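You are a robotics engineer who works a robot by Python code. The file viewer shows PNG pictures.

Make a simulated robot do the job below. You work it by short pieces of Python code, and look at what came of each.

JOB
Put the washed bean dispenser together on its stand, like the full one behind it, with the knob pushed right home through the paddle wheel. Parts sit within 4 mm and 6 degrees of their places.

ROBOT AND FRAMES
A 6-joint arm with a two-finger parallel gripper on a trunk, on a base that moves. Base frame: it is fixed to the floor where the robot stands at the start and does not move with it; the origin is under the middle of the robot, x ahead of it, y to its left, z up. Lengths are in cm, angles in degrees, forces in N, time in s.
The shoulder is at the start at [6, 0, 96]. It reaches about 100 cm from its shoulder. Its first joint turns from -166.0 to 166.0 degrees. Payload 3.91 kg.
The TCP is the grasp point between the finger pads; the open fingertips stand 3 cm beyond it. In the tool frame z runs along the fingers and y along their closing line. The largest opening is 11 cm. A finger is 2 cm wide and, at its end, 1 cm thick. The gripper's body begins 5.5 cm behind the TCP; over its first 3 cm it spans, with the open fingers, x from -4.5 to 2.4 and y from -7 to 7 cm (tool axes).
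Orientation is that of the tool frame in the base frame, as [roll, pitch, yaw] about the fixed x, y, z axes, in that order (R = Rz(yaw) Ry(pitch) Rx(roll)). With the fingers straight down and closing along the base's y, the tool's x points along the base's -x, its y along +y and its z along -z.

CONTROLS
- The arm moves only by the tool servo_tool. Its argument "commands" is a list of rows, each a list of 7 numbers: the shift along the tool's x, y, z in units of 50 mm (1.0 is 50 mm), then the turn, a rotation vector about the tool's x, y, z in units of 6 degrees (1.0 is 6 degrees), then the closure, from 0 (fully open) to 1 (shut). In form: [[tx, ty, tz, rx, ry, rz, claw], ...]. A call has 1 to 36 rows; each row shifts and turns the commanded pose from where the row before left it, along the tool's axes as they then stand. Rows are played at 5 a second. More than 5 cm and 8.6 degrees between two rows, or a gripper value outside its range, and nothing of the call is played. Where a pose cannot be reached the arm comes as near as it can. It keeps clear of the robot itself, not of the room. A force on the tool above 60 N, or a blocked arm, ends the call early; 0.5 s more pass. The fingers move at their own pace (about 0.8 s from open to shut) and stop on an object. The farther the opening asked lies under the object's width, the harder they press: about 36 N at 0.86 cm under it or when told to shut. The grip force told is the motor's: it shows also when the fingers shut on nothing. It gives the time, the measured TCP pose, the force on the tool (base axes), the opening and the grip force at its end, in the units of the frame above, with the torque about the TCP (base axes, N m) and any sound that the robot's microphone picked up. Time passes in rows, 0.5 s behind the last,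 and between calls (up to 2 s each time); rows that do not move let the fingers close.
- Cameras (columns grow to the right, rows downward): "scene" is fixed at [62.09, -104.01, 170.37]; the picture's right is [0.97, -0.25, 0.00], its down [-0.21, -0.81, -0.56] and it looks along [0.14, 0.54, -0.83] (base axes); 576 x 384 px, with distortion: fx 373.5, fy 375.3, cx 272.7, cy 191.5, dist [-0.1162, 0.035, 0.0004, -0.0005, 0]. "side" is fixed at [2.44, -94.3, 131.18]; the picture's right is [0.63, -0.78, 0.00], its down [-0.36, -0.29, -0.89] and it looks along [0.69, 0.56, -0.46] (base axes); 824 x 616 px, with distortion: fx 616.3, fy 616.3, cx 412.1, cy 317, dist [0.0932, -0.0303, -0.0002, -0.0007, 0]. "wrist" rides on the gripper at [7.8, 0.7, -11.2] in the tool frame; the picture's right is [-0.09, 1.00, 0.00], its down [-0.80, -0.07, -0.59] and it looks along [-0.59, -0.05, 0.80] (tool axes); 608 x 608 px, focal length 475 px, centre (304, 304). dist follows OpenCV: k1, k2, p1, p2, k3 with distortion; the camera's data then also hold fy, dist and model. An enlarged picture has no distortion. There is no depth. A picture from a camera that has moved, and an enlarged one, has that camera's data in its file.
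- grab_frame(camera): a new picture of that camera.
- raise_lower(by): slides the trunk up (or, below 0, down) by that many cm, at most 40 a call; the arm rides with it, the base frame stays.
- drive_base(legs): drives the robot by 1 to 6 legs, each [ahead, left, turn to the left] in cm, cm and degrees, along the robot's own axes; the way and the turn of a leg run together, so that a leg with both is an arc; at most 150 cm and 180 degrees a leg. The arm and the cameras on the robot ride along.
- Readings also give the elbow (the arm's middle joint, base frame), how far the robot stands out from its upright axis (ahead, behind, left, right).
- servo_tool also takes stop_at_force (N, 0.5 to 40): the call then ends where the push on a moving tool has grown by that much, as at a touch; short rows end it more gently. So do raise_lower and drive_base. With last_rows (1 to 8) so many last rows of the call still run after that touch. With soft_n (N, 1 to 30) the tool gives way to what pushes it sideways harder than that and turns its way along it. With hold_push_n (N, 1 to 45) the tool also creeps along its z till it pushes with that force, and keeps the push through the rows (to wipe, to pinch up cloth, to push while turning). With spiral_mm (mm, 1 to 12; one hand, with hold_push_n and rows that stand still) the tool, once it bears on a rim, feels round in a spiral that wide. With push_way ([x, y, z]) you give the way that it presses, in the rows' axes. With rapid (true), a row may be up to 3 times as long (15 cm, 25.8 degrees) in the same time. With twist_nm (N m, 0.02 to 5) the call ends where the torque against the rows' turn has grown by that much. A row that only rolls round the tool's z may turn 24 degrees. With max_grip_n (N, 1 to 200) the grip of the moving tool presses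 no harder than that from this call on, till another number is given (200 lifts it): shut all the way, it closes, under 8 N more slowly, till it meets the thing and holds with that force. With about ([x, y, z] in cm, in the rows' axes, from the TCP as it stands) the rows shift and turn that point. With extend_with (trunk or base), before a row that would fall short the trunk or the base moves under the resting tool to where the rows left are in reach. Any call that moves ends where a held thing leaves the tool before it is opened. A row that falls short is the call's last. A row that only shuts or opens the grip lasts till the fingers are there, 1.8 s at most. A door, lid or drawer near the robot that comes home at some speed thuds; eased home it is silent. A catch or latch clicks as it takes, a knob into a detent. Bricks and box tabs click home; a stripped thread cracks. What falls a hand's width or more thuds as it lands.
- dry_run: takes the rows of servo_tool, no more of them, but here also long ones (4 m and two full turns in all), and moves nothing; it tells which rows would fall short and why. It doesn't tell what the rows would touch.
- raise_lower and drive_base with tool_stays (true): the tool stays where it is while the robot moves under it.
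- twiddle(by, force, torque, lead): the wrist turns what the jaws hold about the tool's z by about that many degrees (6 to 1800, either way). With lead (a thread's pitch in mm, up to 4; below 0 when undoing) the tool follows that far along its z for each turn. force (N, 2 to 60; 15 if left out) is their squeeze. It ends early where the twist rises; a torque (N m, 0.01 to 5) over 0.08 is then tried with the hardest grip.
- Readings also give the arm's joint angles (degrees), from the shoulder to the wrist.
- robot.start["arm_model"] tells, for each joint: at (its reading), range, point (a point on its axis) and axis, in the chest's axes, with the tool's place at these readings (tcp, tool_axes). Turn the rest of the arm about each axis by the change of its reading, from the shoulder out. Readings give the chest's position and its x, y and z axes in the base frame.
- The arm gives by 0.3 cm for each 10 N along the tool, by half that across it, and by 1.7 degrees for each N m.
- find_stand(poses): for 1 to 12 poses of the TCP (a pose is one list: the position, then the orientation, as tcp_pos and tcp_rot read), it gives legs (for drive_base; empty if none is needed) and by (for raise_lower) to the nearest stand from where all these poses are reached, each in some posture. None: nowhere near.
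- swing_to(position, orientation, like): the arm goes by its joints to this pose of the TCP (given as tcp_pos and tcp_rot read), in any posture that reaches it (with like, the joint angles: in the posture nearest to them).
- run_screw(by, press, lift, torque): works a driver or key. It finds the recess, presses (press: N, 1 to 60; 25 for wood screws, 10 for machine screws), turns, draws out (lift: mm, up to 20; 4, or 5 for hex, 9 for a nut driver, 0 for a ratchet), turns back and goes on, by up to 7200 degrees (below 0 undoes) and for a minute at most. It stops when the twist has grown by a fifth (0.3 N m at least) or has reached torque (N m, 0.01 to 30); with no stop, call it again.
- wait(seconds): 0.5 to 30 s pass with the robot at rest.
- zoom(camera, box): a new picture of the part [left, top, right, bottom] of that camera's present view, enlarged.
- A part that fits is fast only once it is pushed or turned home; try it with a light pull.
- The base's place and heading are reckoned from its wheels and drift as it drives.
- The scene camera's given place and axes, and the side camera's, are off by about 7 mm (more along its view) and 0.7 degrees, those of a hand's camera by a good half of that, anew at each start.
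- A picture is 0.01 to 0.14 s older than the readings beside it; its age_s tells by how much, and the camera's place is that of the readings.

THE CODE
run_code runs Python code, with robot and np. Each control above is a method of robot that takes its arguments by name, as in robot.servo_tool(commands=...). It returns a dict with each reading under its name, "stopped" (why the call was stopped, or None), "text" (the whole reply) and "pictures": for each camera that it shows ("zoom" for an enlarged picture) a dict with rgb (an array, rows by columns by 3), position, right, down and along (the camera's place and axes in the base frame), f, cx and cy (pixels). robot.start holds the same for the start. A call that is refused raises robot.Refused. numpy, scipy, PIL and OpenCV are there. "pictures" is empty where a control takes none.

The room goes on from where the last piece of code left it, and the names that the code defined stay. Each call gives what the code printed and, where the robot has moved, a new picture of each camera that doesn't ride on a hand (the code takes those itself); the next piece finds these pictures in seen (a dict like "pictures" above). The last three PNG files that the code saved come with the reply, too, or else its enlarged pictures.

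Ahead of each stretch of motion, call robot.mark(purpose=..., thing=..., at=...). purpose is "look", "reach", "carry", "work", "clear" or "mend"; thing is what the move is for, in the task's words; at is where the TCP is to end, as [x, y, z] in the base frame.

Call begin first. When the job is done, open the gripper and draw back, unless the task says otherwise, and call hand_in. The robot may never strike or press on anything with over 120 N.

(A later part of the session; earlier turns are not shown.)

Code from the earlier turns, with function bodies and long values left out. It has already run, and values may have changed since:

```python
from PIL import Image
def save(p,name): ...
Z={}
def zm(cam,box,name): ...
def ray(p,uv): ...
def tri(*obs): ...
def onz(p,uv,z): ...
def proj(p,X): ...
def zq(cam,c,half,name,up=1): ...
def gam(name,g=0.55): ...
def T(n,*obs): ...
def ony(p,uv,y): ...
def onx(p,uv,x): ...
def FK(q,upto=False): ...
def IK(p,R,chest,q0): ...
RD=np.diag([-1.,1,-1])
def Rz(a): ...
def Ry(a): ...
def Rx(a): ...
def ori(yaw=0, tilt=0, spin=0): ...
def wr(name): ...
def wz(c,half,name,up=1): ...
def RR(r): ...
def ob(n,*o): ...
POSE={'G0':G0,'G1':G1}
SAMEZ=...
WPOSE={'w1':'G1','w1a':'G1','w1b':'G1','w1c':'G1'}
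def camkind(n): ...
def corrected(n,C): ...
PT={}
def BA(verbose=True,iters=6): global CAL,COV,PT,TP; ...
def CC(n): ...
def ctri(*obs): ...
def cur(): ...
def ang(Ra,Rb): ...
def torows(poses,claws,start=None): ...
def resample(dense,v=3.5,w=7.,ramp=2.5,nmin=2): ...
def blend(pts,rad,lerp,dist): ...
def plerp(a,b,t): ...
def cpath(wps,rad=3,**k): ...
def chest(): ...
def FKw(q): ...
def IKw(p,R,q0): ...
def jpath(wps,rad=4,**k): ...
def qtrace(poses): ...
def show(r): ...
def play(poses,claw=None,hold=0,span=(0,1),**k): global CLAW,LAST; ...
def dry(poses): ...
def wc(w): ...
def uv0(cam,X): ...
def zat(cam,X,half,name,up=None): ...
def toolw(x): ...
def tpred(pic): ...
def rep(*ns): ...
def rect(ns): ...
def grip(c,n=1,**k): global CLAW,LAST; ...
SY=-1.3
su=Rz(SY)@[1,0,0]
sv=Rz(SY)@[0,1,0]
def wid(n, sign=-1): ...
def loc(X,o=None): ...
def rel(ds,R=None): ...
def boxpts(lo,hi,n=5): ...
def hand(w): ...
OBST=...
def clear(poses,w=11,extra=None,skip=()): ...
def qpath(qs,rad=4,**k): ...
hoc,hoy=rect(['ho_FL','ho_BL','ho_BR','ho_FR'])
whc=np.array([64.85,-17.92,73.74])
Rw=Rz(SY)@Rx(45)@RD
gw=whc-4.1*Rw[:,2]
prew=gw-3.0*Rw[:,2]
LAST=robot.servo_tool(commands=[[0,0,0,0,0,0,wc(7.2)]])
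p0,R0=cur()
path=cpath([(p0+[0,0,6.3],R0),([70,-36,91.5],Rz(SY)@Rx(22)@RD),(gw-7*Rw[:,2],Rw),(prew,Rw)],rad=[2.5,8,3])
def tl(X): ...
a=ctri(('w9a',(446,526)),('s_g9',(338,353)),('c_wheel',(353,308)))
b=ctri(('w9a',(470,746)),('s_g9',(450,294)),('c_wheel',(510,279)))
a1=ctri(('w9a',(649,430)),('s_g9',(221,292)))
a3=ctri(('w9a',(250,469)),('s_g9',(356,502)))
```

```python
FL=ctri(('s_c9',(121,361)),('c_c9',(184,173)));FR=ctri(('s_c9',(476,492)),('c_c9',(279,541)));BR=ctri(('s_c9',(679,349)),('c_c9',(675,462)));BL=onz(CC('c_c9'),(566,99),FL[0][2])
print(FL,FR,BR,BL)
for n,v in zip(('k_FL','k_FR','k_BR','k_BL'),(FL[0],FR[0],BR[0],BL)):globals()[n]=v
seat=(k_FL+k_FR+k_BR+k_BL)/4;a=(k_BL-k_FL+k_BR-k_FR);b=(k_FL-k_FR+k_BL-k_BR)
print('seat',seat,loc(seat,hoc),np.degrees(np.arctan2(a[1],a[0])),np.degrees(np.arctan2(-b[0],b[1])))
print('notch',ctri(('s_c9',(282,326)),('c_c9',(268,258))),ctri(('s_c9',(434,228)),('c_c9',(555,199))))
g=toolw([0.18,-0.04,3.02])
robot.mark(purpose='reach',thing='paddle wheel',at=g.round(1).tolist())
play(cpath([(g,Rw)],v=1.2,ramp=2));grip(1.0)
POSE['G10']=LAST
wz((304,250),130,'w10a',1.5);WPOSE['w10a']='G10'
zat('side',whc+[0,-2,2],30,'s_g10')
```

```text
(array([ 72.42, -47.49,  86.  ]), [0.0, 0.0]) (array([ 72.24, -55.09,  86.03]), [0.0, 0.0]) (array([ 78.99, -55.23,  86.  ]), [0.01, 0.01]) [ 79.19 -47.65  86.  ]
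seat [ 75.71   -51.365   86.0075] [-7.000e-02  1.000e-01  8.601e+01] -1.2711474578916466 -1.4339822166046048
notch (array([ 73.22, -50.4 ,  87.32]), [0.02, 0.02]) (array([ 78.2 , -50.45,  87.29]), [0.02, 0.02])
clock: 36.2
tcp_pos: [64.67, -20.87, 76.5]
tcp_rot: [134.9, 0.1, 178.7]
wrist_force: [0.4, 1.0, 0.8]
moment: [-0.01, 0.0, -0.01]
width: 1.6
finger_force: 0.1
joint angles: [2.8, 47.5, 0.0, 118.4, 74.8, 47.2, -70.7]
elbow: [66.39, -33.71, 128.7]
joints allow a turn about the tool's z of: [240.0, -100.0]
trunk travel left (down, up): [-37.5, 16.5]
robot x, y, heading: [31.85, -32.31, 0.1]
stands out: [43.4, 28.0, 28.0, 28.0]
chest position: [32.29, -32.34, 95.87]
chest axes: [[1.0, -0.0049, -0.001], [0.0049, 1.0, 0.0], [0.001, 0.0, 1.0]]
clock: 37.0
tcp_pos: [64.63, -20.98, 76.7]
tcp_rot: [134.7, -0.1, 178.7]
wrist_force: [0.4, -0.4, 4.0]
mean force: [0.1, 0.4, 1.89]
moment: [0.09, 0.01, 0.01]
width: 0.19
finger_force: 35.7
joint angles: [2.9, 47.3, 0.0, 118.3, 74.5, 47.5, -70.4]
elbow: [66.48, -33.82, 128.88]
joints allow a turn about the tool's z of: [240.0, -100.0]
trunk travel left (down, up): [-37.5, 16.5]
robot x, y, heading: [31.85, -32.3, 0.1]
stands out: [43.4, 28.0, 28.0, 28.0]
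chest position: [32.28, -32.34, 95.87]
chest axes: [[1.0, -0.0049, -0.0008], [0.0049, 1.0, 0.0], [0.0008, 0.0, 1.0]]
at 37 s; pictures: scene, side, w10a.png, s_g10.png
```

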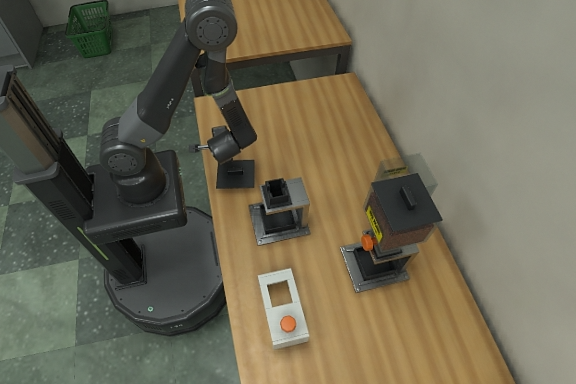

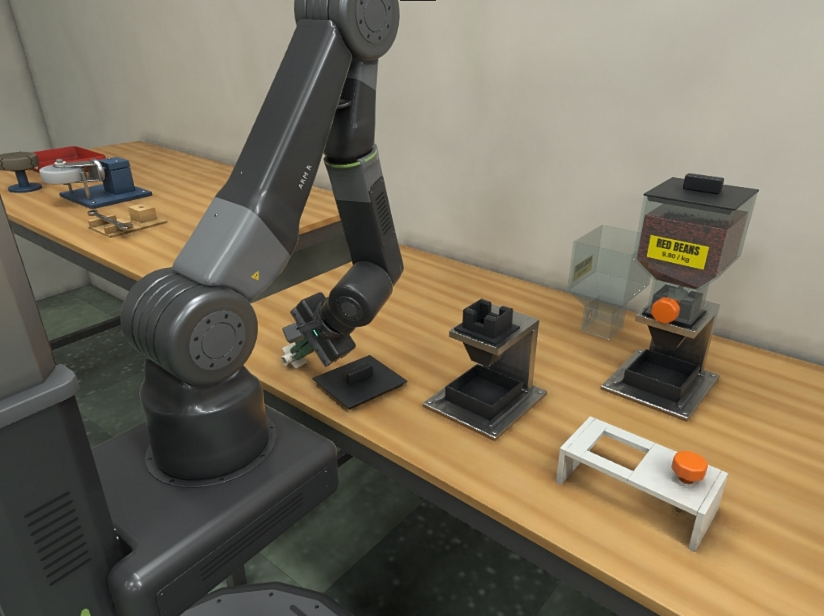

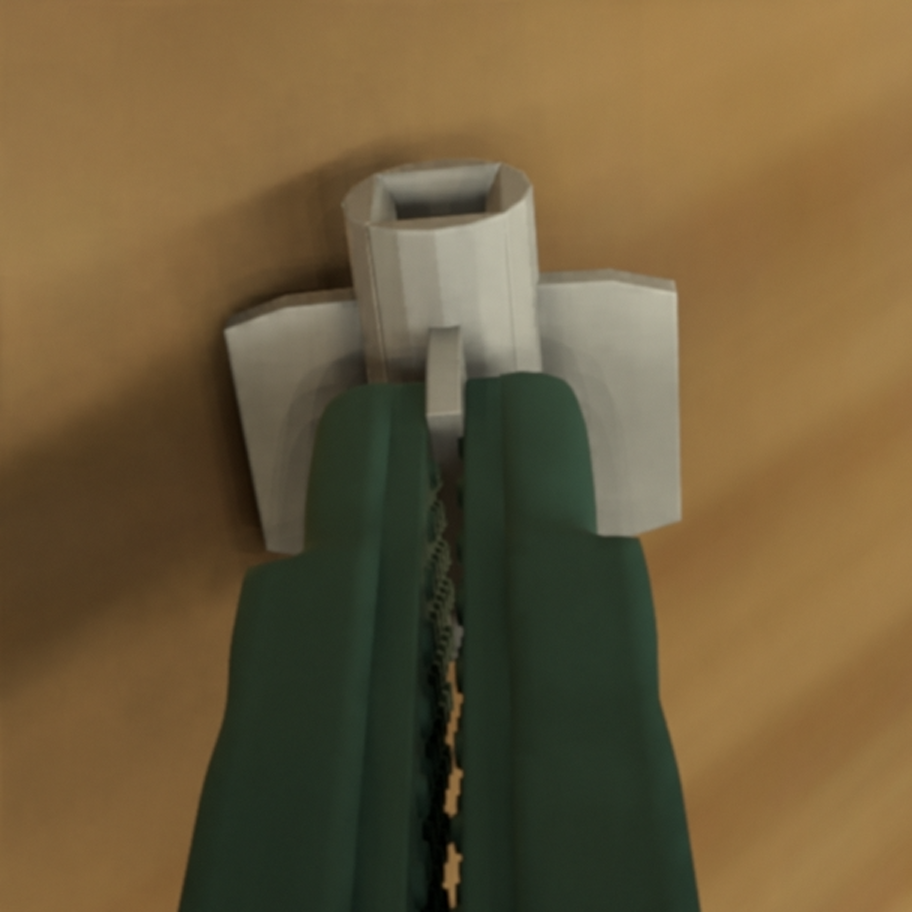

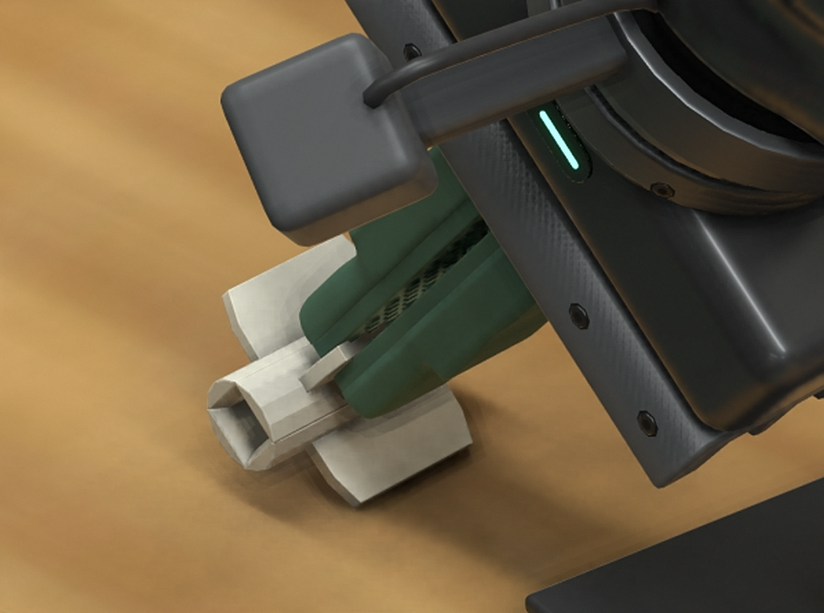

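```python
p0,R0=cur()
wfin=np.array([seat[0]-0.1,seat[1],88.16+4.15]);Rv=ori(SY)
path=cpath([(p0+[0.3,-1.5,6],R0),([70,-35,93],Rz(SY)@Rx(20)@RD),(wfin+[0,0,7],Rv),(wfin+[0,0,3.5],Rv)],rad=[3,8,3])
ex=boxpts([-2.5,-2.3,1.9],[2.5,2.3,6.4]);clear(path[2:-2],.3,ex,skip=('wheel',))
for p,R in path:print(p.round(1))
OBST.pop('wheel')
robot.mark(purpose='carry',thing='paddle wheel',at=wfin.round(1).tolist())
play(path)
POSE['G11']=LAST
wz((304,220),150,'w11a',1.5);WPOSE['w11a']='G11';gam('w11a',.7)
zat('side',[75.8,-51.5,89.5],36,'s_g11');zat('scene',[75.8,-51.5,89.5],18,'c_g11');gam('s_g11',.7);gam('c_g11',.7)
```

```text
near: {'chute': (2.2, 9)} of 11
[ 64.7 -21.1  77.4]
[ 64.8 -21.6  79.4]
[ 65.1 -22.9  82.5]
[ 66.  -25.2  84.9]
[ 67.1 -27.8  87. ]
[ 68.1 -30.3  89.1]
[ 69.1 -33.   91. ]
[ 70.2 -35.8  92.8]
[ 71.3 -38.7  94.3]
[ 72.3 -41.7  95.6]
[ 73.4 -44.8  96.8]
[ 74.4 -47.9  98. ]
[ 75.5 -51.   98.5]
[ 75.6 -51.4  96.5]
[ 75.6 -51.4  95.8]
clock: 40.4
tcp_pos: [75.74, -51.34, 95.75]
tcp_rot: [-179.7, -0.2, 178.7]
wrist_force: [0.3, 0.1, 0.3]
moment: [0.0, -0.03, -0.01]
width: 0.19
finger_force: 36.1
joint angles: [17.5, 22.9, 0.0, 95.1, -0.4, 62.0, -16.2]
elbow: [49.67, -35.96, 137.54]
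joints allow a turn about the tool's z of: [190.0, -150.0]
trunk travel left (down, up): [-37.5, 16.5]
robot x, y, heading: [31.85, -32.31, 0.1]
stands out: [50.9, 28.0, 28.0, 28.0]
chest position: [32.27, -32.38, 95.87]
chest axes: [[1.0, -0.0049, -0.0008], [0.0049, 1.0, 0.0005], [0.0008, -0.0005, 1.0]]
at 40 s; pictures: scene, side, w11a.png, s_g11.png, c_g11.png
```

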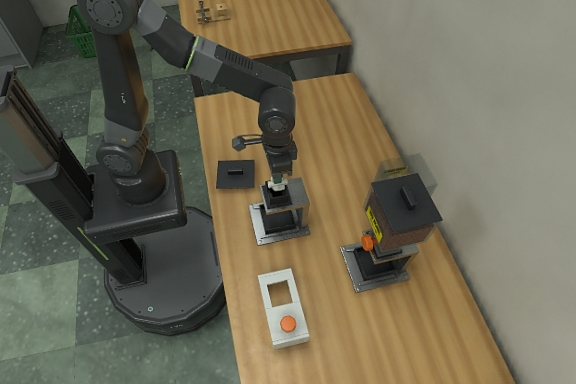

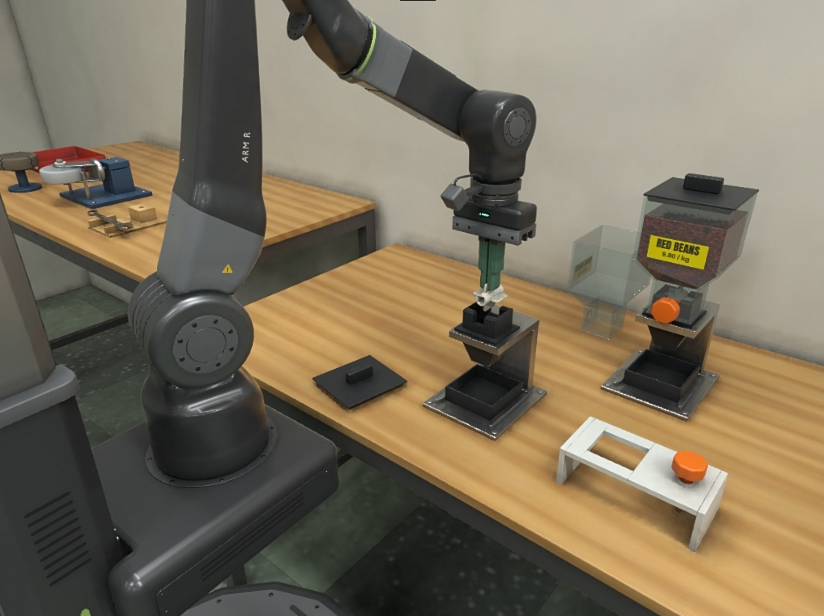

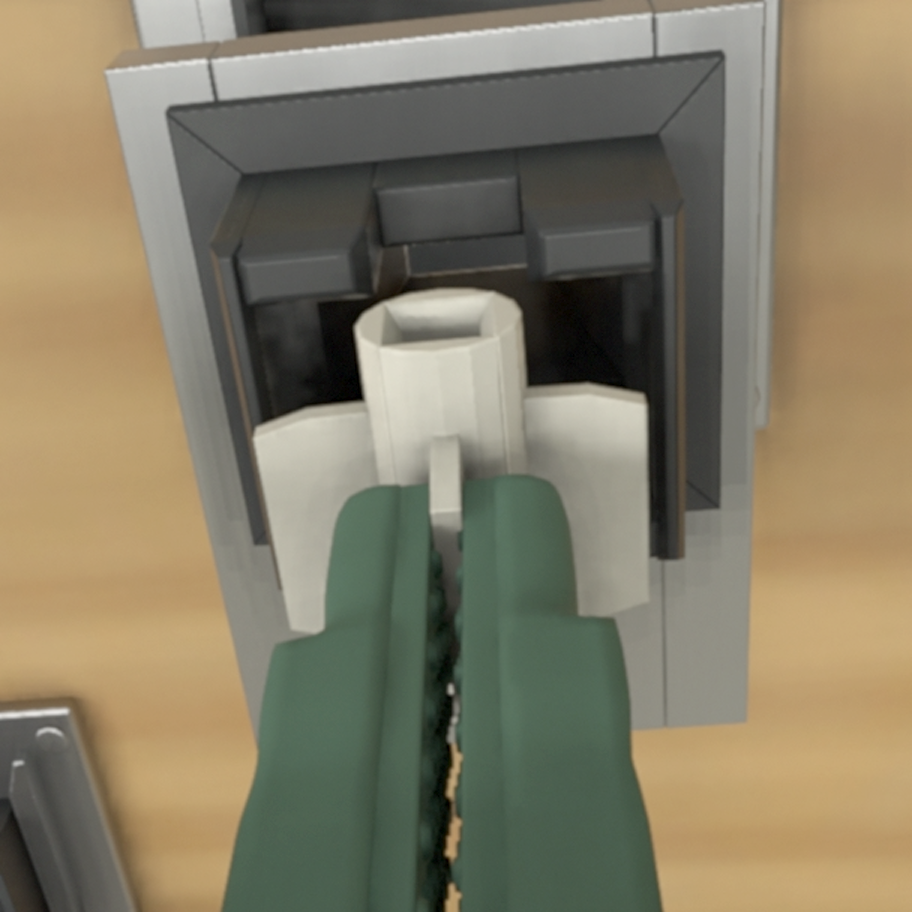

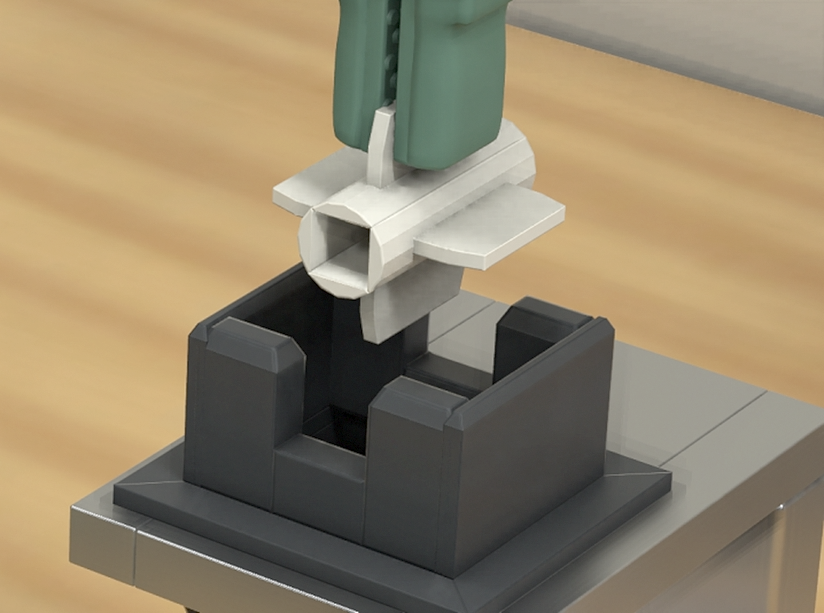

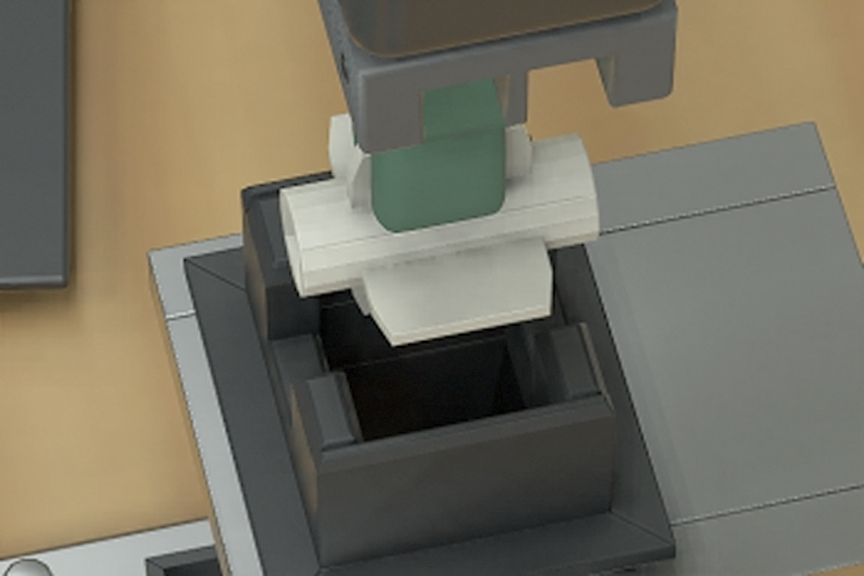

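```python
ob('st_FL',('w11a',(764,6)));ob('st_FR',('w11a',(107,71)));ob('st_BL',('w11a',(746,721)))
ob('k_FL',('s_c9',(121,361)),('c_c9',(184,173)),('w11a',(724,56)));ob('k_FR',('s_c9',(476,492)),('c_c9',(279,541)),('w11a',(167,112)));ob('k_BR',('s_c9',(679,349)),('c_c9',(675,462)),('w11a',(255,544)));ob('k_BL',('c_c9',(566,99)),('w11a',(720,508)))
SAMEZ.append(['k_FL','k_FR','k_BR','k_BL'])
BA();seat,sy=rect(['k_FL','k_BL','k_BR','k_FR'])
pts={'Ra_top':[('s_g11',(485,256)),('c_g11',(392,335)),('w11a',(254,436))],'Rb_top':[('s_g11',(565,206)),('c_g11',(552,305)),('w11a',(291,630))],'La_top':[('s_g11',(273,189)),('c_g11',(332,117)),('w11a',(647,402))],
'boreTR':[('s_g11',(372,228)),('c_g11',(300,249)),('w11a',(380,348))],'boreTL':[('s_g11',(313,207)),('w11a',(498,337))]}
for n,o in pts.items():X=ctri(*o);print(n,X,loc(X[0],seat))
```

```text
chi2 83.3 dof 260
scene [ 0.18  0.74 -0.69 -0.05 -0.6   0.27]
side [ 0.74 -0.28  0.24 -0.17  0.02  0.43]
wrist [ 0.16 -0.45  0.11  0.03 -0.46  0.11]
PG0 [0. 0. 0. 0. 0. 0.]
PG1 [ 0.01 -0.06 -0.06 -0.04  0.01 -0.03]
PG2 [-0.01 -0.02 -0.02 -0.01  0.   -0.02]
PG3 [0. 0. 0. 0. 0. 0.]
PG4 [0. 0. 0. 0. 0. 0.]
PG5 [0. 0. 0. 0. 0. 0.]
PG6 [ 0.03  0.04  0.02  0.02 -0.02  0.01]
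PG7 [0. 0. 0. 0. 0. 0.]
PG9 [0. 0. 0. 0. 0. 0.]
PG10 [0. 0. 0. 0. 0. 0.]
PG11 [-0.02  0.04  0.03  0.02  0.01  0.  ]
TG0 [ 0.92 -0.58 -0.03  0.06  0.01  0.06]
TG1 [-0.01  0.01  0.06 -0.05  0.01  0.03]
TG2 [ 0.01  0.02  0.02 -0.02 -0.02  0.01]
TG3 [0. 0. 0. 0. 0. 0.]
TG4 [0. 0. 0. 0. 0. 0.]
TG5 [0. 0. 0. 0. 0. 0.]
TG6 [-0.01 -0.02 -0.03  0.02 -0.01 -0.  ]
TG7 [0. 0. 0. 0. 0. 0.]
TG9 [0. 0. 0. 0. 0. 0.]
TG10 [0. 0. 0. 0. 0. 0.]
TG11 [0. 0. 0. 0. 0. 0.]
[]
[ 75.71 -51.36  86.  ] yaw -1.28 size 6.77 7.57
Ra_top (array([ 74.57, -53.61,  91.6 ]), [0.0, 0.02, 0.02]) [-1.09 -2.27 91.6 ]
Rb_top (array([ 77.2 , -53.67,  91.58]), [0.03, 0.02, 0.02]) [ 1.54 -2.27 91.58]
La_top (array([ 74.7 , -49.16,  91.53]), [0.01, 0.02, 0.02]) [-1.06  2.18 91.53]
boreTR (array([ 73.49, -51.96,  92.08]), [0.02, 0.03, 0.01]) [-2.21 -0.65 92.08]
boreTL (array([ 73.51, -50.73,  92.09]), [0.01, 0.01]) [-2.21  0.58 92.09]
at 40 s; pictures: none, as the robot has not moved
```

```python
play(rel([(-.15,.03,-.15),(-.22,.03,-.6),(-.22,.03,-1.1),(-.22,.03,-1.6),(-.22,.03,-2.1),(-.22,.03,-2.55),(-.22,.03,-2.95),(-.22,.03,-3.2),(-.22,.03,-3.3)],Rv),stop_at_force=6,hold=2)
zat('side',[75.8,-51.5,88.5],30,'s_g12');zat('scene',[75.8,-51.5,88.5],16,'c_g12');gam('s_g12',.7);gam('c_g12',.7)
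POSE['G12']=LAST
wz((304,220),150,'w12a',1.5);WPOSE['w12a']='G12';gam('w12a',.7)
```

```text
clock: 42.8
tcp_pos: [75.59, -51.37, 92.5]
tcp_rot: [179.8, 0.2, 178.7]
wrist_force: [-0.1, 0.2, 0.5]
mean force: [0.22, 0.17, -0.17]
moment: [0.0, 0.0, 0.0]
width: 0.19
finger_force: 36.1
joint angles: [17.8, 25.3, 0.0, 97.9, 0.2, 56.5, -16.9]
elbow: [51.34, -36.78, 137.14]
joints allow a turn about the tool's z of: [190.0, -150.0]
trunk travel left (down, up): [-37.5, 16.5]
robot x, y, heading: [31.85, -32.31, 0.1]
stands out: [50.7, 28.0, 28.0, 28.0]
chest position: [32.27, -32.38, 95.87]
chest axes: [[1.0, -0.0049, -0.0007], [0.0049, 1.0, 0.0005], [0.0007, -0.0005, 1.0]]
at 43 s; pictures: scene, side, s_g12.png, c_g12.png, w12a.png
```

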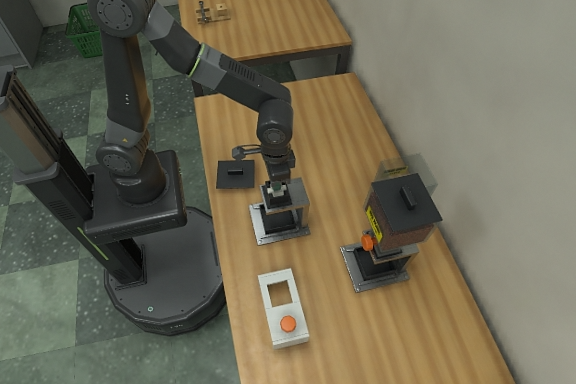

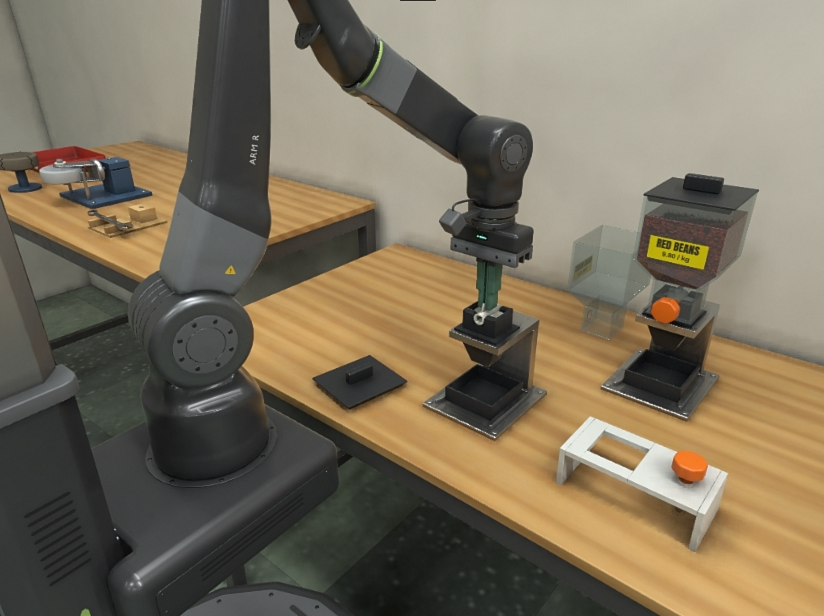

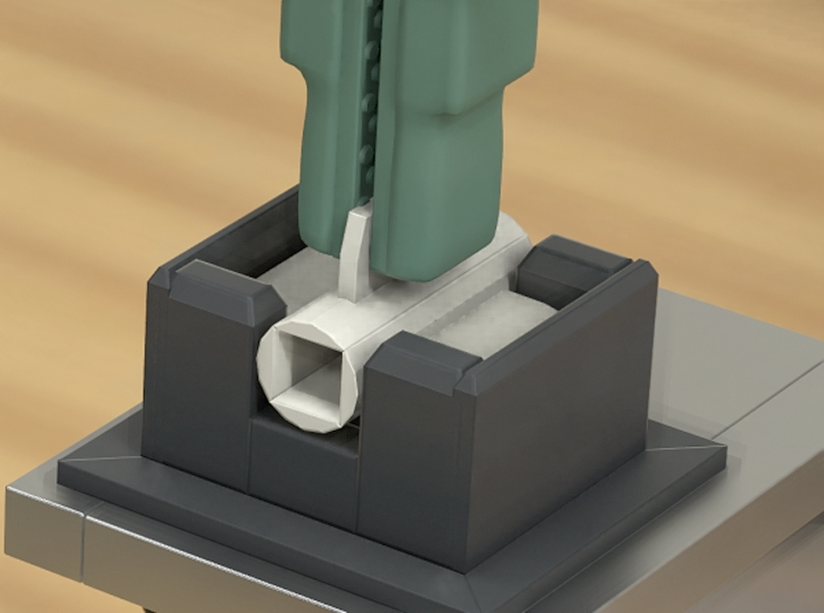

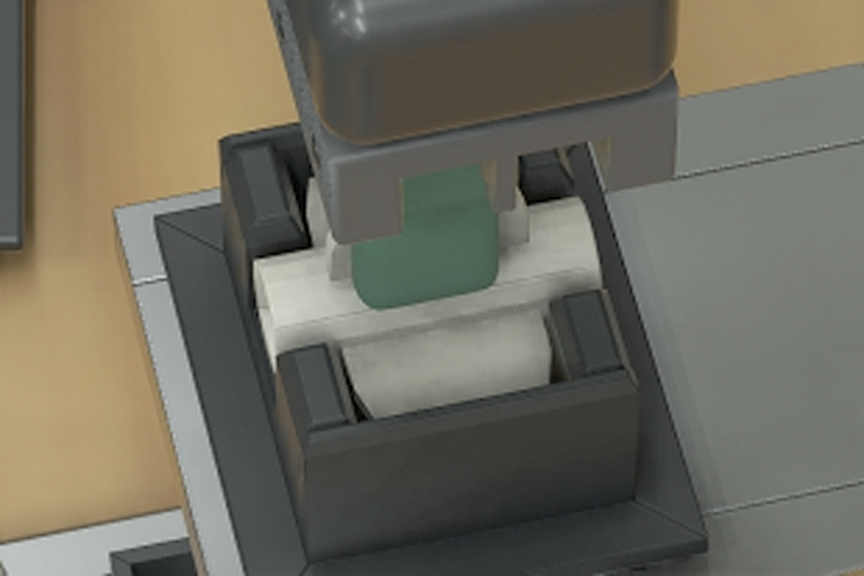

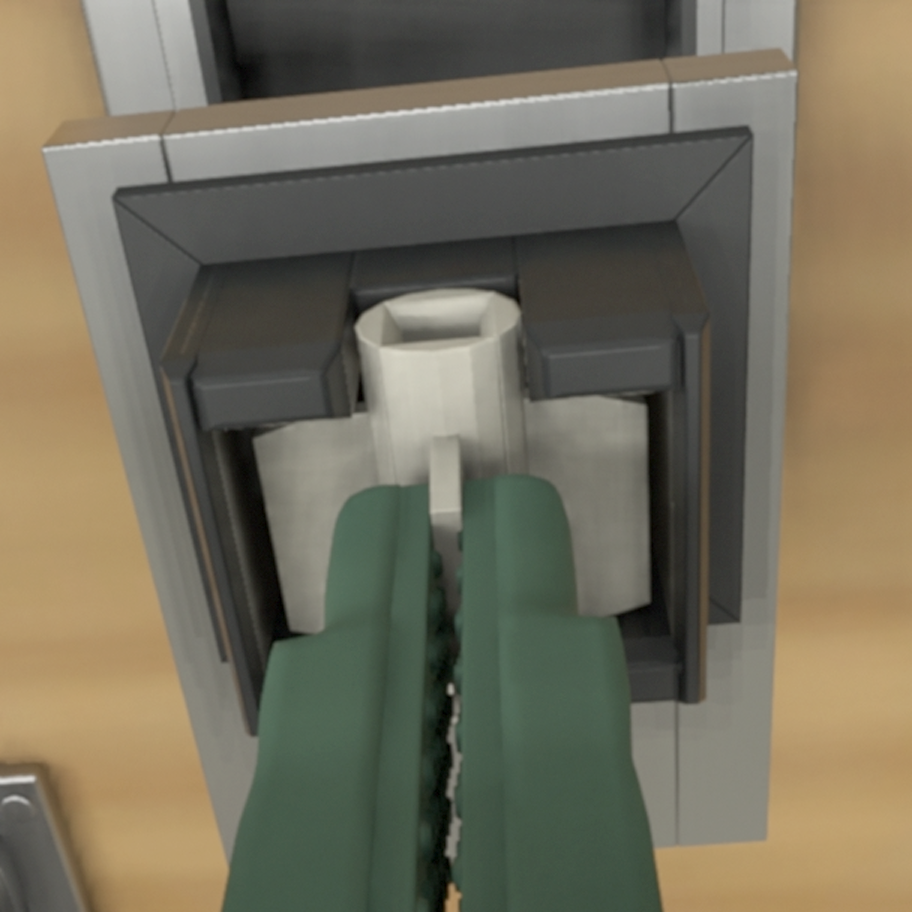

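```python
rep('hp_FL','hp_BL','hp_FLm','lab1','lab2')
zt=PT['hp_FL'][2]
FR=onz(CC('s_hop'),(560,262),zt);BR=onz(CC('c_hop'),(708,336),zt);print(FR,BR)
hpc=(PT['hp_FL']+BR)/2;print('centre',hpc)
print('neck foot',[onz(CC('s_neck'),uv,72.04) for uv in [(180,472),(477,569),(625,436)]])
yh=onz(CC('s_neck'),(180,472),72.04)[1]-0.2
print('hole',[ony(CC('s_neck'),uv,yh) for uv in [(259,283),(305,246),(293,338),(246,378)]])
gh=np.array([(PT['hp_FL'][0]+FR[0])/2+.15,(PT['hp_FL'][1]+FR[1])/2,89.8]);Rh=ori(SY-90);print(gh)
p0,R0=cur()
path=cpath([(p0+[0,0,5],R0),([92,-53,99],ori(-50)),(gh+[0,0,8.5],Rh),(gh+[0,0,6],Rh)],rad=[2.5,8,2])
OBST['hopper']=([105.1,-61.8,72],[117.3,-50.6,91]);OBST['chute']=([73.1,-54.3,85.6],[78.2,-48.4,90.4])
clear(path[2:],3);qtrace(path[::3]+path[-1:]);print(len(path),robot.dry_run(commands=torows(path+[(gh+[0,0,3],Rh),(gh,Rh)],[.5]*99))['text'])
```

```text
hp_FL [105.34 -50.79  90.98] [0.08 0.08 0.08]
hp_BL [117.33 -51.06  90.97] [0.09 0.1  0.08]
hp_FLm [105.37 -50.85  81.19] [0.09 0.09 0.09]
lab1 [115.43 -50.92  85.38] [0.1  0.1  0.09]
lab2 [107.37 -50.8   82.11] [0.09 0.09 0.08]
[105.08 -61.68  90.98] [117.12 -61.98  90.98]
centre [111.23067977 -56.38626726  90.9781231 ]
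neck foot [array([107.77, -53.35,  72.04]), array([107.66, -59.4 ,  72.04]), array([114.45, -59.57,  72.04])]
hole [array([109.96, -53.55,  75.33]), array([112.08, -53.55,  75.29]), array([112.14, -53.55,  73.23]), array([109.97, -53.55,  73.25])]
[105.36067977 -56.23626726  89.8       ]
near: {'hopper': (1.8, 14)} of 15
[ 75.6 -51.4  93.2] [ 18.  25.  97.   0.  58. -17.]
[ 79.6 -51.8  97.9] [17. 25. 87.  0. 67. -4.]
[ 86.6 -52.5  98.5] [15. 33. 75.  0. 72. 19.]
[ 93.5 -53.5  98.8] [14. 41. 61. -0. 78. 40.]
[100.2 -55.   98.6] [14. 51. 44. -0. 85. 61.]
[105.4 -56.2  96.5] [14. 60. 29. -0. 91. 77.]
[105.4 -56.2  95.8] [14. 60. 30. -0. 90. 77.]
17 every row is in reach
at 43 s; pictures: scene, side
```

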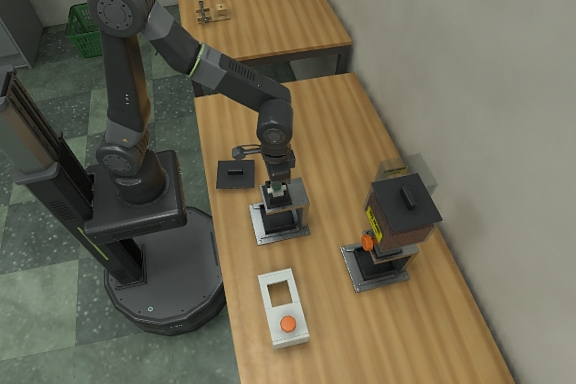

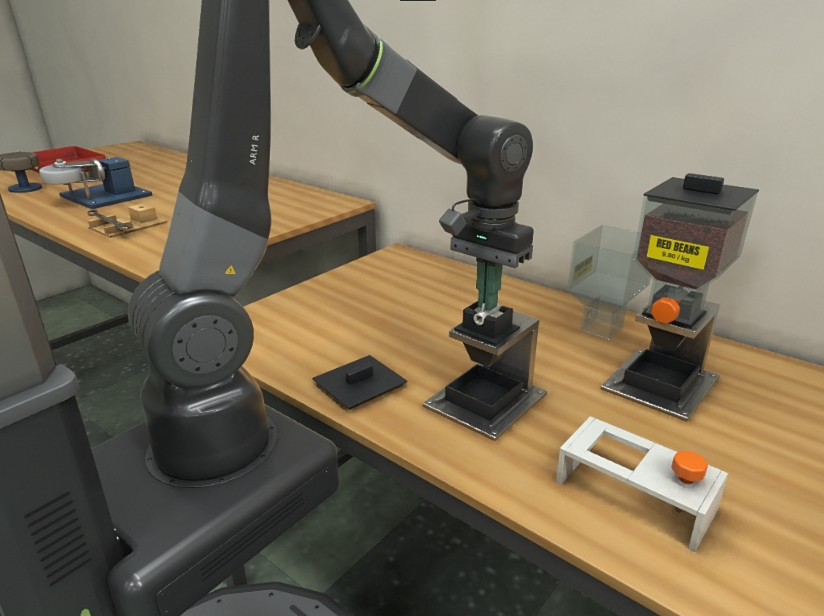

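```python
robot.mark(purpose='clear',thing='paddle wheel',at=[75.6,-51.4,97.5])
LAST=robot.servo_tool(commands=[[0,0,0,0,0,0,wc(1.5)]]);CLAW=wc(1.5);show(LAST)
robot.mark(purpose='reach',thing='hopper',at=gh.round(1).tolist())
play(path,claw=wc(3.0),span=(.25,.7))
POSE['G13']=LAST
wr('w13');WPOSE['w13']='G13'
zat('side',[106,-56,91],45,'s_g13');zat('side',[75.8,-51.5,88.5],26,'s_w13');gam('s_w13',.7)
```

```text
{'stopped': None, 'tcp_pos': [75.49, -51.25, 92.62], 'tcp_rot': [179.8, 0.2, 178.7], 'wrist_force': [1.0, 1.8, -0.4], 'moment': [0.01, -0.01, 0.01], 'width': 1.48, 'finger_force': 0.0, 'joint angles': [17.7, 25.2, 0.0, 97.9, 0.2, 56.6, -16.8], 'chest position': [32.27, -32.38, 95.87]}
clock: 47.9
tcp_pos: [105.25, -56.05, 95.76]
tcp_rot: [-179.9, 0.0, 88.7]
wrist_force: [-0.5, -0.2, 0.6]
moment: [-0.02, 0.03, 0.0]
width: 2.98
finger_force: 0.0
joint angles: [13.9, 59.9, 0.0, 30.8, 0.0, 89.3, 77.0]
elbow: [72.01, -41.0, 121.79]
joints allow a turn about the tool's z of: [90.0, -250.0]
trunk travel left (down, up): [-37.5, 16.5]
robot x, y, heading: [31.85, -32.31, 0.1]
stands out: [78.8, 28.0, 28.0, 28.0]
chest position: [32.34, -32.29, 95.95]
chest axes: [[1.0, -0.0049, -0.0019], [0.0049, 1.0, 0.0007], [0.0019, -0.0007, 1.0]]
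at 48 s; pictures: scene, side, w13.png, s_g13.png, s_w13.png
```

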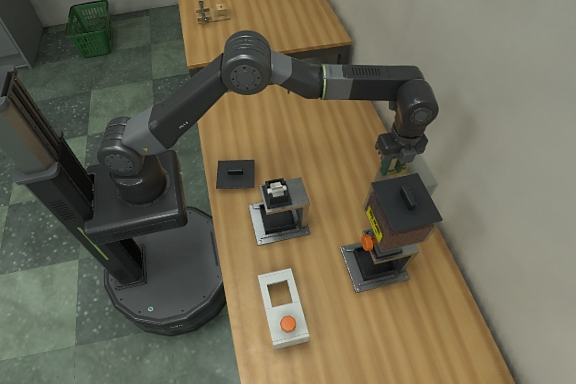

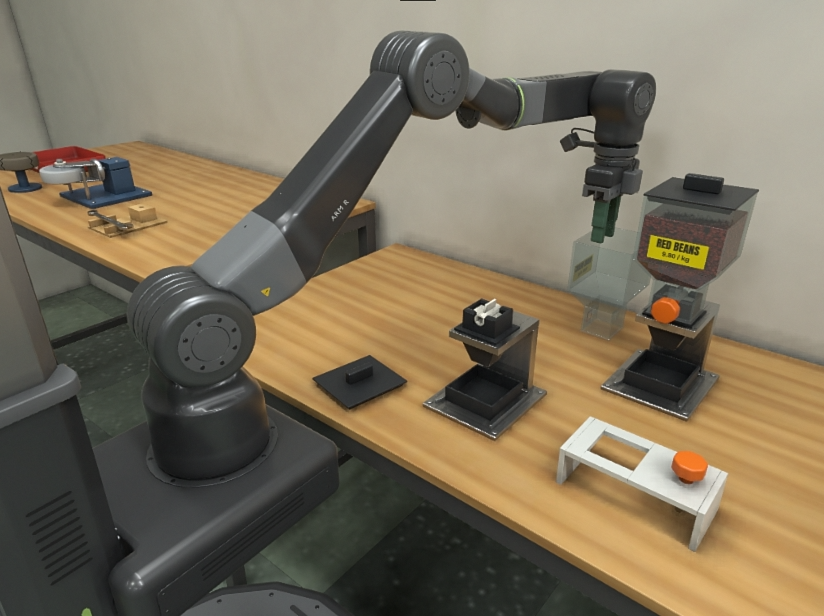

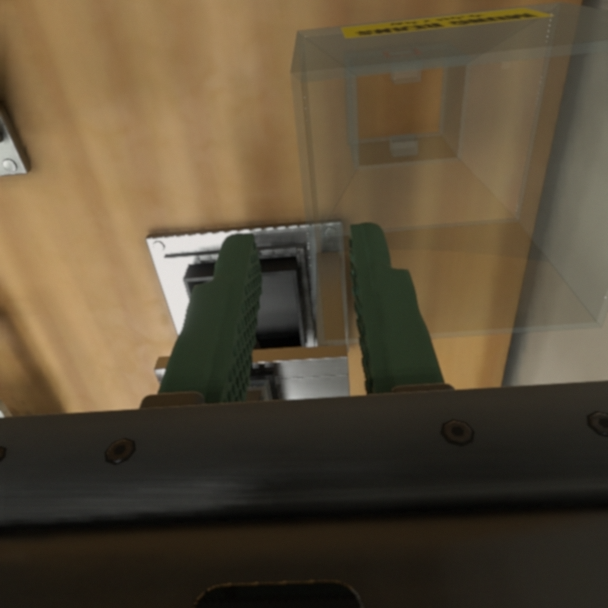

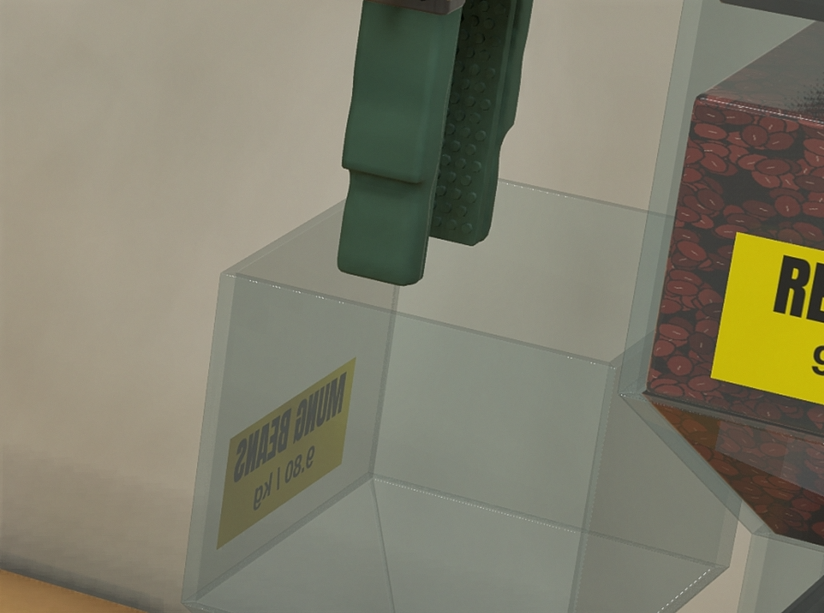

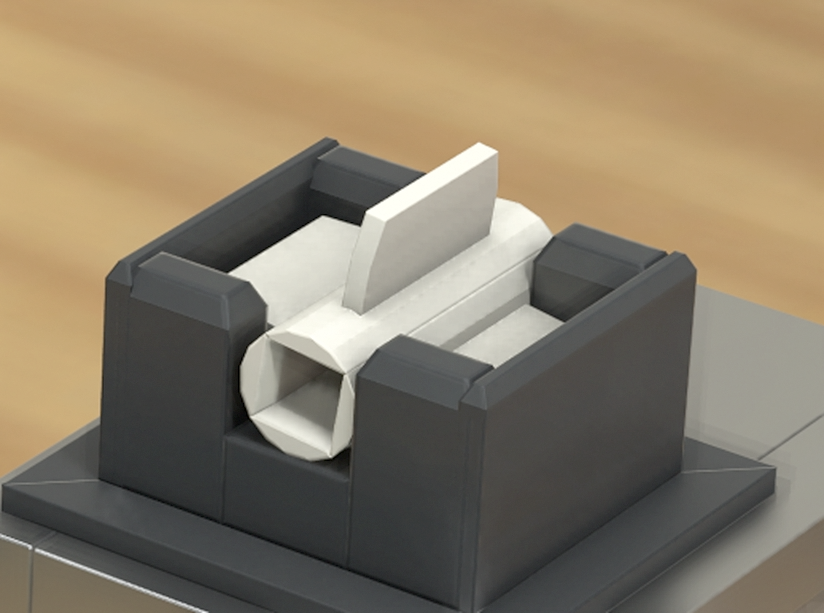

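```python
zat('scene',[75.8,-51.5,88.5],13,'c_w13');gam('c_w13',.8)
def onu(p,uv,u,o):  # ray on the plane at u ahead of o, square to the stand
    a,d=ray(p,uv);return a+d*((o+u*su-a)@su)/(d@su)
c=CC('s_w13')
B=np.array([loc(onu(c,uv,-2.42,seat),seat) for uv in [(269,332),(346,373),(331,455),(252,416)]]);print(B,B.mean(0))
d=(B[0]-B[1]+B[3]-B[2]);e=(B[0]-B[3]+B[1]-B[2]);print('roll',np.degrees(np.arctan2(d[2],d[1])),np.degrees(np.arctan2(-e[1],e[2])),np.linalg.norm(d)/2)
c=CC('w13')
print(ctri(('w13',(291,71)),('s_g13',(220,273)),('c_hop',(224,144))),onz(c,(316,345),90.98),PT['hp_FL'])
print(ctri(('w13',(316,345)),('s_g13',(611,367))))
wz((420,170),170,'w13a',1.5);WPOSE['w13a']='G13'
a=np.asarray(Z['w13a']['rgb']).astype(float);Image.fromarray(np.clip((a-60)*2.2,0,255).astype('uint8')).save('w13a.png')
```

```text
[[-2.42  0.4  88.97]
 [-2.42 -0.78 88.77]
 [-2.42 -0.62 87.54]
 [-2.42  0.6  87.69]] [-2.42   -0.1    88.2425]
roll 8.297144969836738 8.16205760991303 1.21269328356349
(array([105.43, -50.74,  90.91]), [0.04, 0.02, 0.05]) [105.11 -61.74  90.98] [105.34135954 -50.79253453  90.9762462 ]
(array([105.1 , -61.68,  91.  ]), [0.04, 0.04])
at 48 s; pictures: c_w13.png, w13a.png
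```

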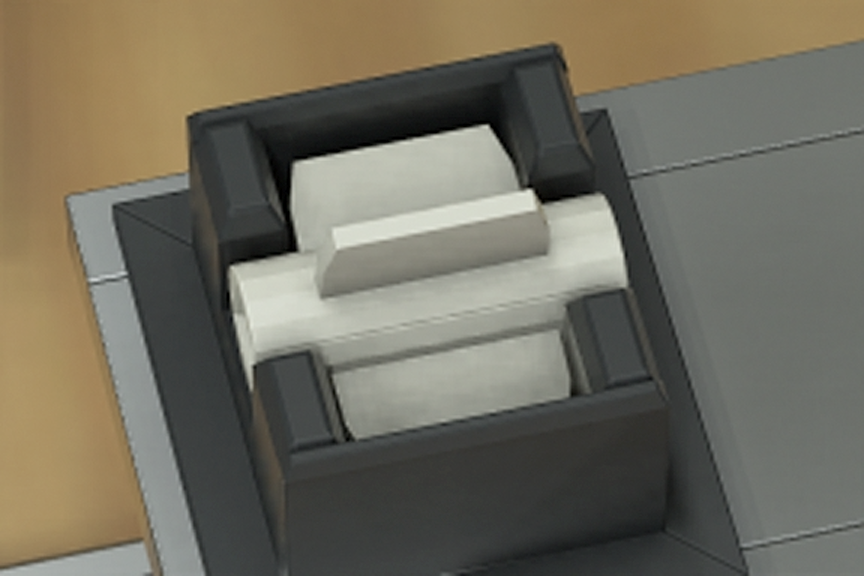

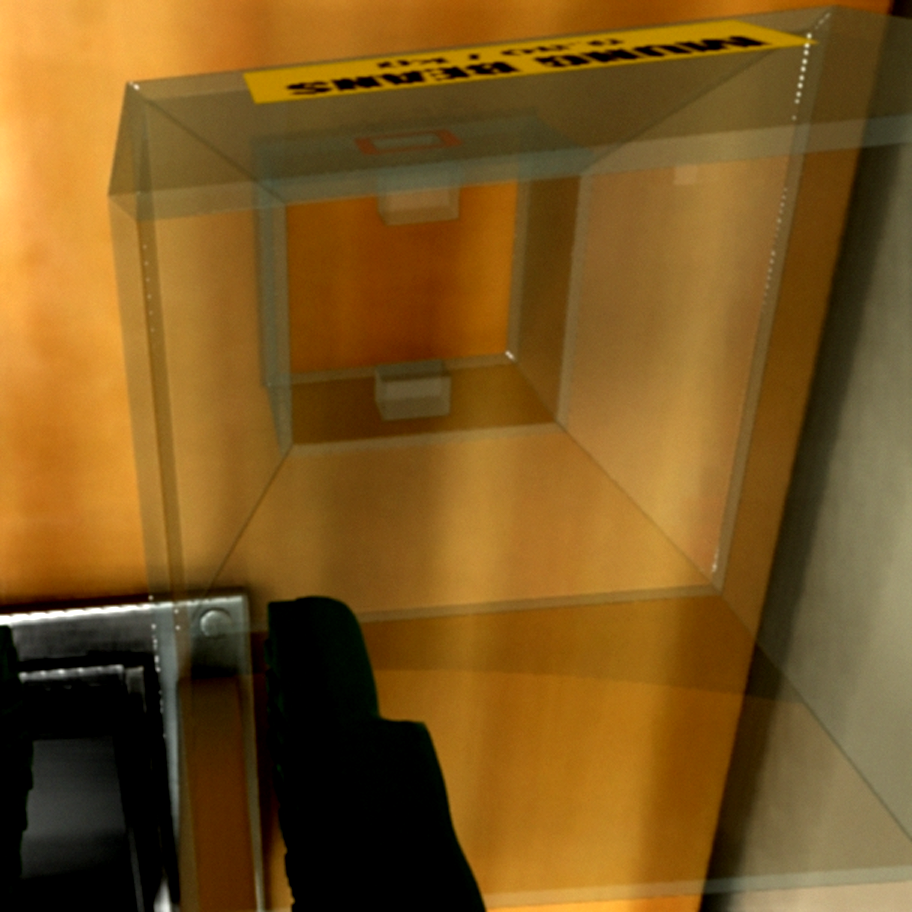

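```python
gh=np.array([105.41,-56.22,89.8])
robot.mark(purpose='reach',thing='hopper',at=gh.round(1).tolist())
play(cpath([(gh,Rh)],v=2.0),claw=wc(2.0),span=(.4,1));grip(1.0)
POSE['G14']=LAST
wr('w14');WPOSE['w14']='G14'
zat('side',[108,-56,82],70,'s_g14')
```

```text
clock: 49.4
tcp_pos: [105.66, -56.25, 89.62]
tcp_rot: [-179.9, -0.1, 88.8]
wrist_force: [0.1, -0.2, -0.1]
moment: [0.0, 0.0, -0.01]
width: 1.98
finger_force: 0.1
joint angles: [14.1, 63.0, 0.0, 34.3, 0.1, 82.7, 76.9]
elbow: [73.05, -41.29, 119.8]
joints allow a turn about the tool's z of: [90.0, -250.0]
trunk travel left (down, up): [-37.5, 16.5]
robot x, y, heading: [31.85, -32.31, 0.1]
stands out: [79.3, 28.0, 28.0, 28.2]
chest position: [32.35, -32.3, 95.95]
chest axes: [[1.0, -0.0049, -0.0021], [0.0049, 1.0, 0.0008], [0.0021, -0.0008, 1.0]]
clock: 50.2
tcp_pos: [105.64, -56.39, 89.66]
tcp_rot: [179.8, 0.0, 88.7]
wrist_force: [0.1, 0.0, -0.2]
mean force: [-0.03, -0.06, -0.37]
moment: [0.0, 0.16, -0.03]
width: 0.26
finger_force: 35.6
joint angles: [14.1, 62.8, 0.0, 34.8, 0.0, 82.1, 76.9]
elbow: [73.09, -41.41, 120.2]
joints allow a turn about the tool's z of: [90.0, -250.0]
trunk travel left (down, up): [-37.5, 16.5]
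robot x, y, heading: [31.85, -32.31, 0.1]
stands out: [79.2, 28.0, 28.0, 28.2]
chest position: [32.35, -32.3, 95.94]
chest axes: [[1.0, -0.0049, -0.0021], [0.005, 1.0, 0.0008], [0.0021, -0.0008, 1.0]]
at 50 s; pictures: scene, side, w14.png, s_g14.png
```

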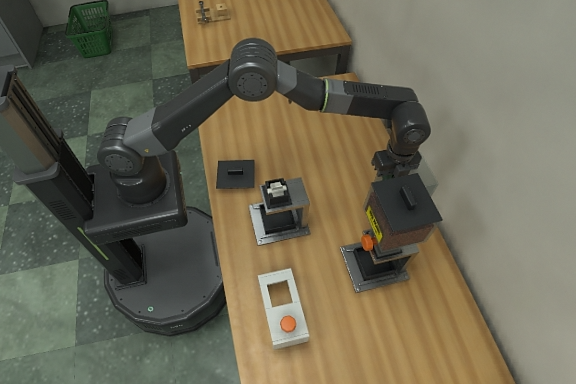

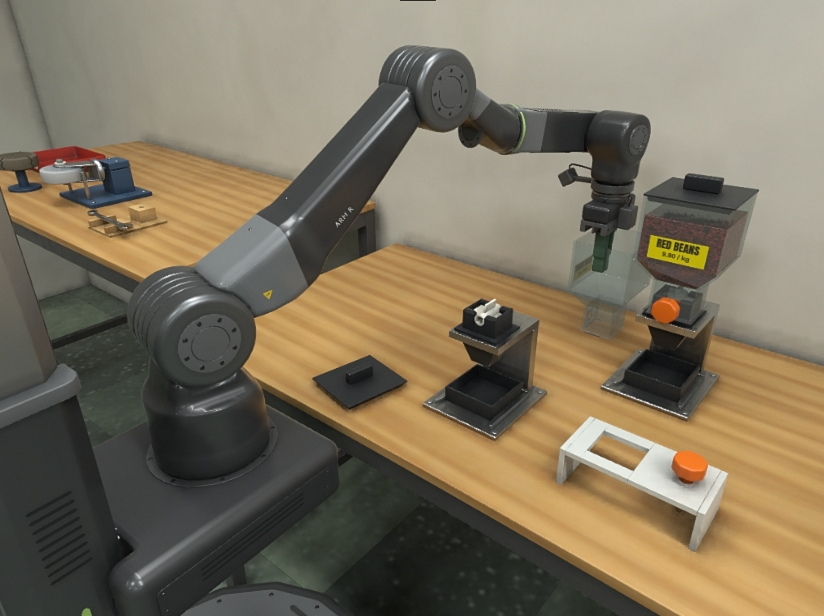

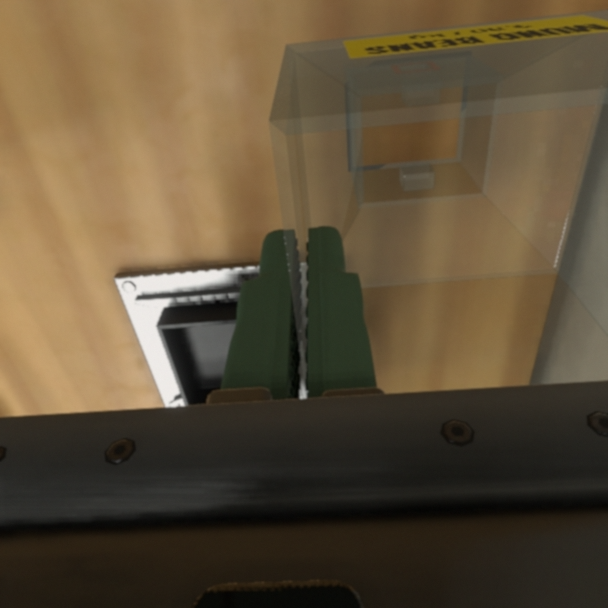

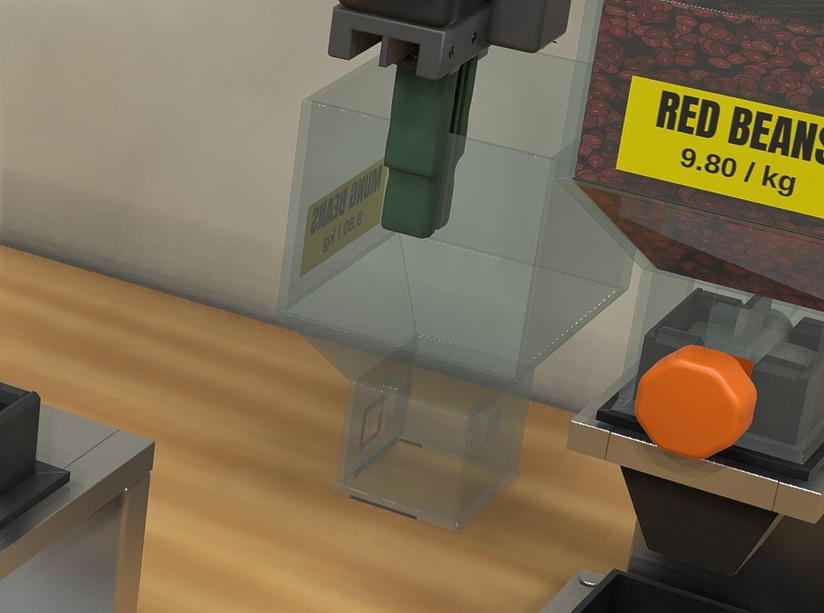

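```python
p0,R0=cur()
hfin=seat-5.82*sv-0.05*su;hfin[2]=86+17.6;print(hfin)
path=cpath([(p0+[-.6,0.5,7],R0),([92,-54,108],ori(-48)),(hfin+[0,0,9],Rv),(hfin+[0,0,5.0],Rv)],rad=[4,8,3],v=3.2,w=6.5)
HEX=np.vstack([boxpts([-5.5,-.2,-1.4],[5.5,11.9,8.5]),boxpts([-4.3,1.2,8.5],[4.3,10.5,10.5]),boxpts([-3.1,2.4,10.5],[3.1,9.3,17.6])])
OBST.pop('hopper');clear(path[1:],.3,HEX);qtrace(path[::3]+path[-1:]);print(len(path),robot.dry_run(commands=torows(path,[1]*99))['text'])
```

```text
[ 75.52832501 -57.1803721  103.6       ]
near: {'table': (2.4, 0), 'chute': (0.6, 18)} of 19
[105.6 -56.3  90.3] [14. 63. 34.  0. 83. 77.]
[103.6 -55.7  97.6] [14. 56. 35.  0. 89. 72.]
[ 98.  -54.9 102.8] [15. 46. 45.  0. 88. 53.]
[ 92.3 -54.6 106.8] [16. 37. 54. -0. 89. 34.]
[ 86.1 -55.2 109.6] [18. 29. 62. -0. 89. 13.]
[ 79.7 -56.4 111.4] [22. 22. 69. -0. 89. -9.]
[ 75.5 -57.2 109.2] [ 25.  18.  77.  -0.  84. -24.]
[ 75.5 -57.2 108.6] [ 25.  19.  78.  -0.  83. -24.]
20 every row is in reach
at 50 s; pictures: scene, side
```

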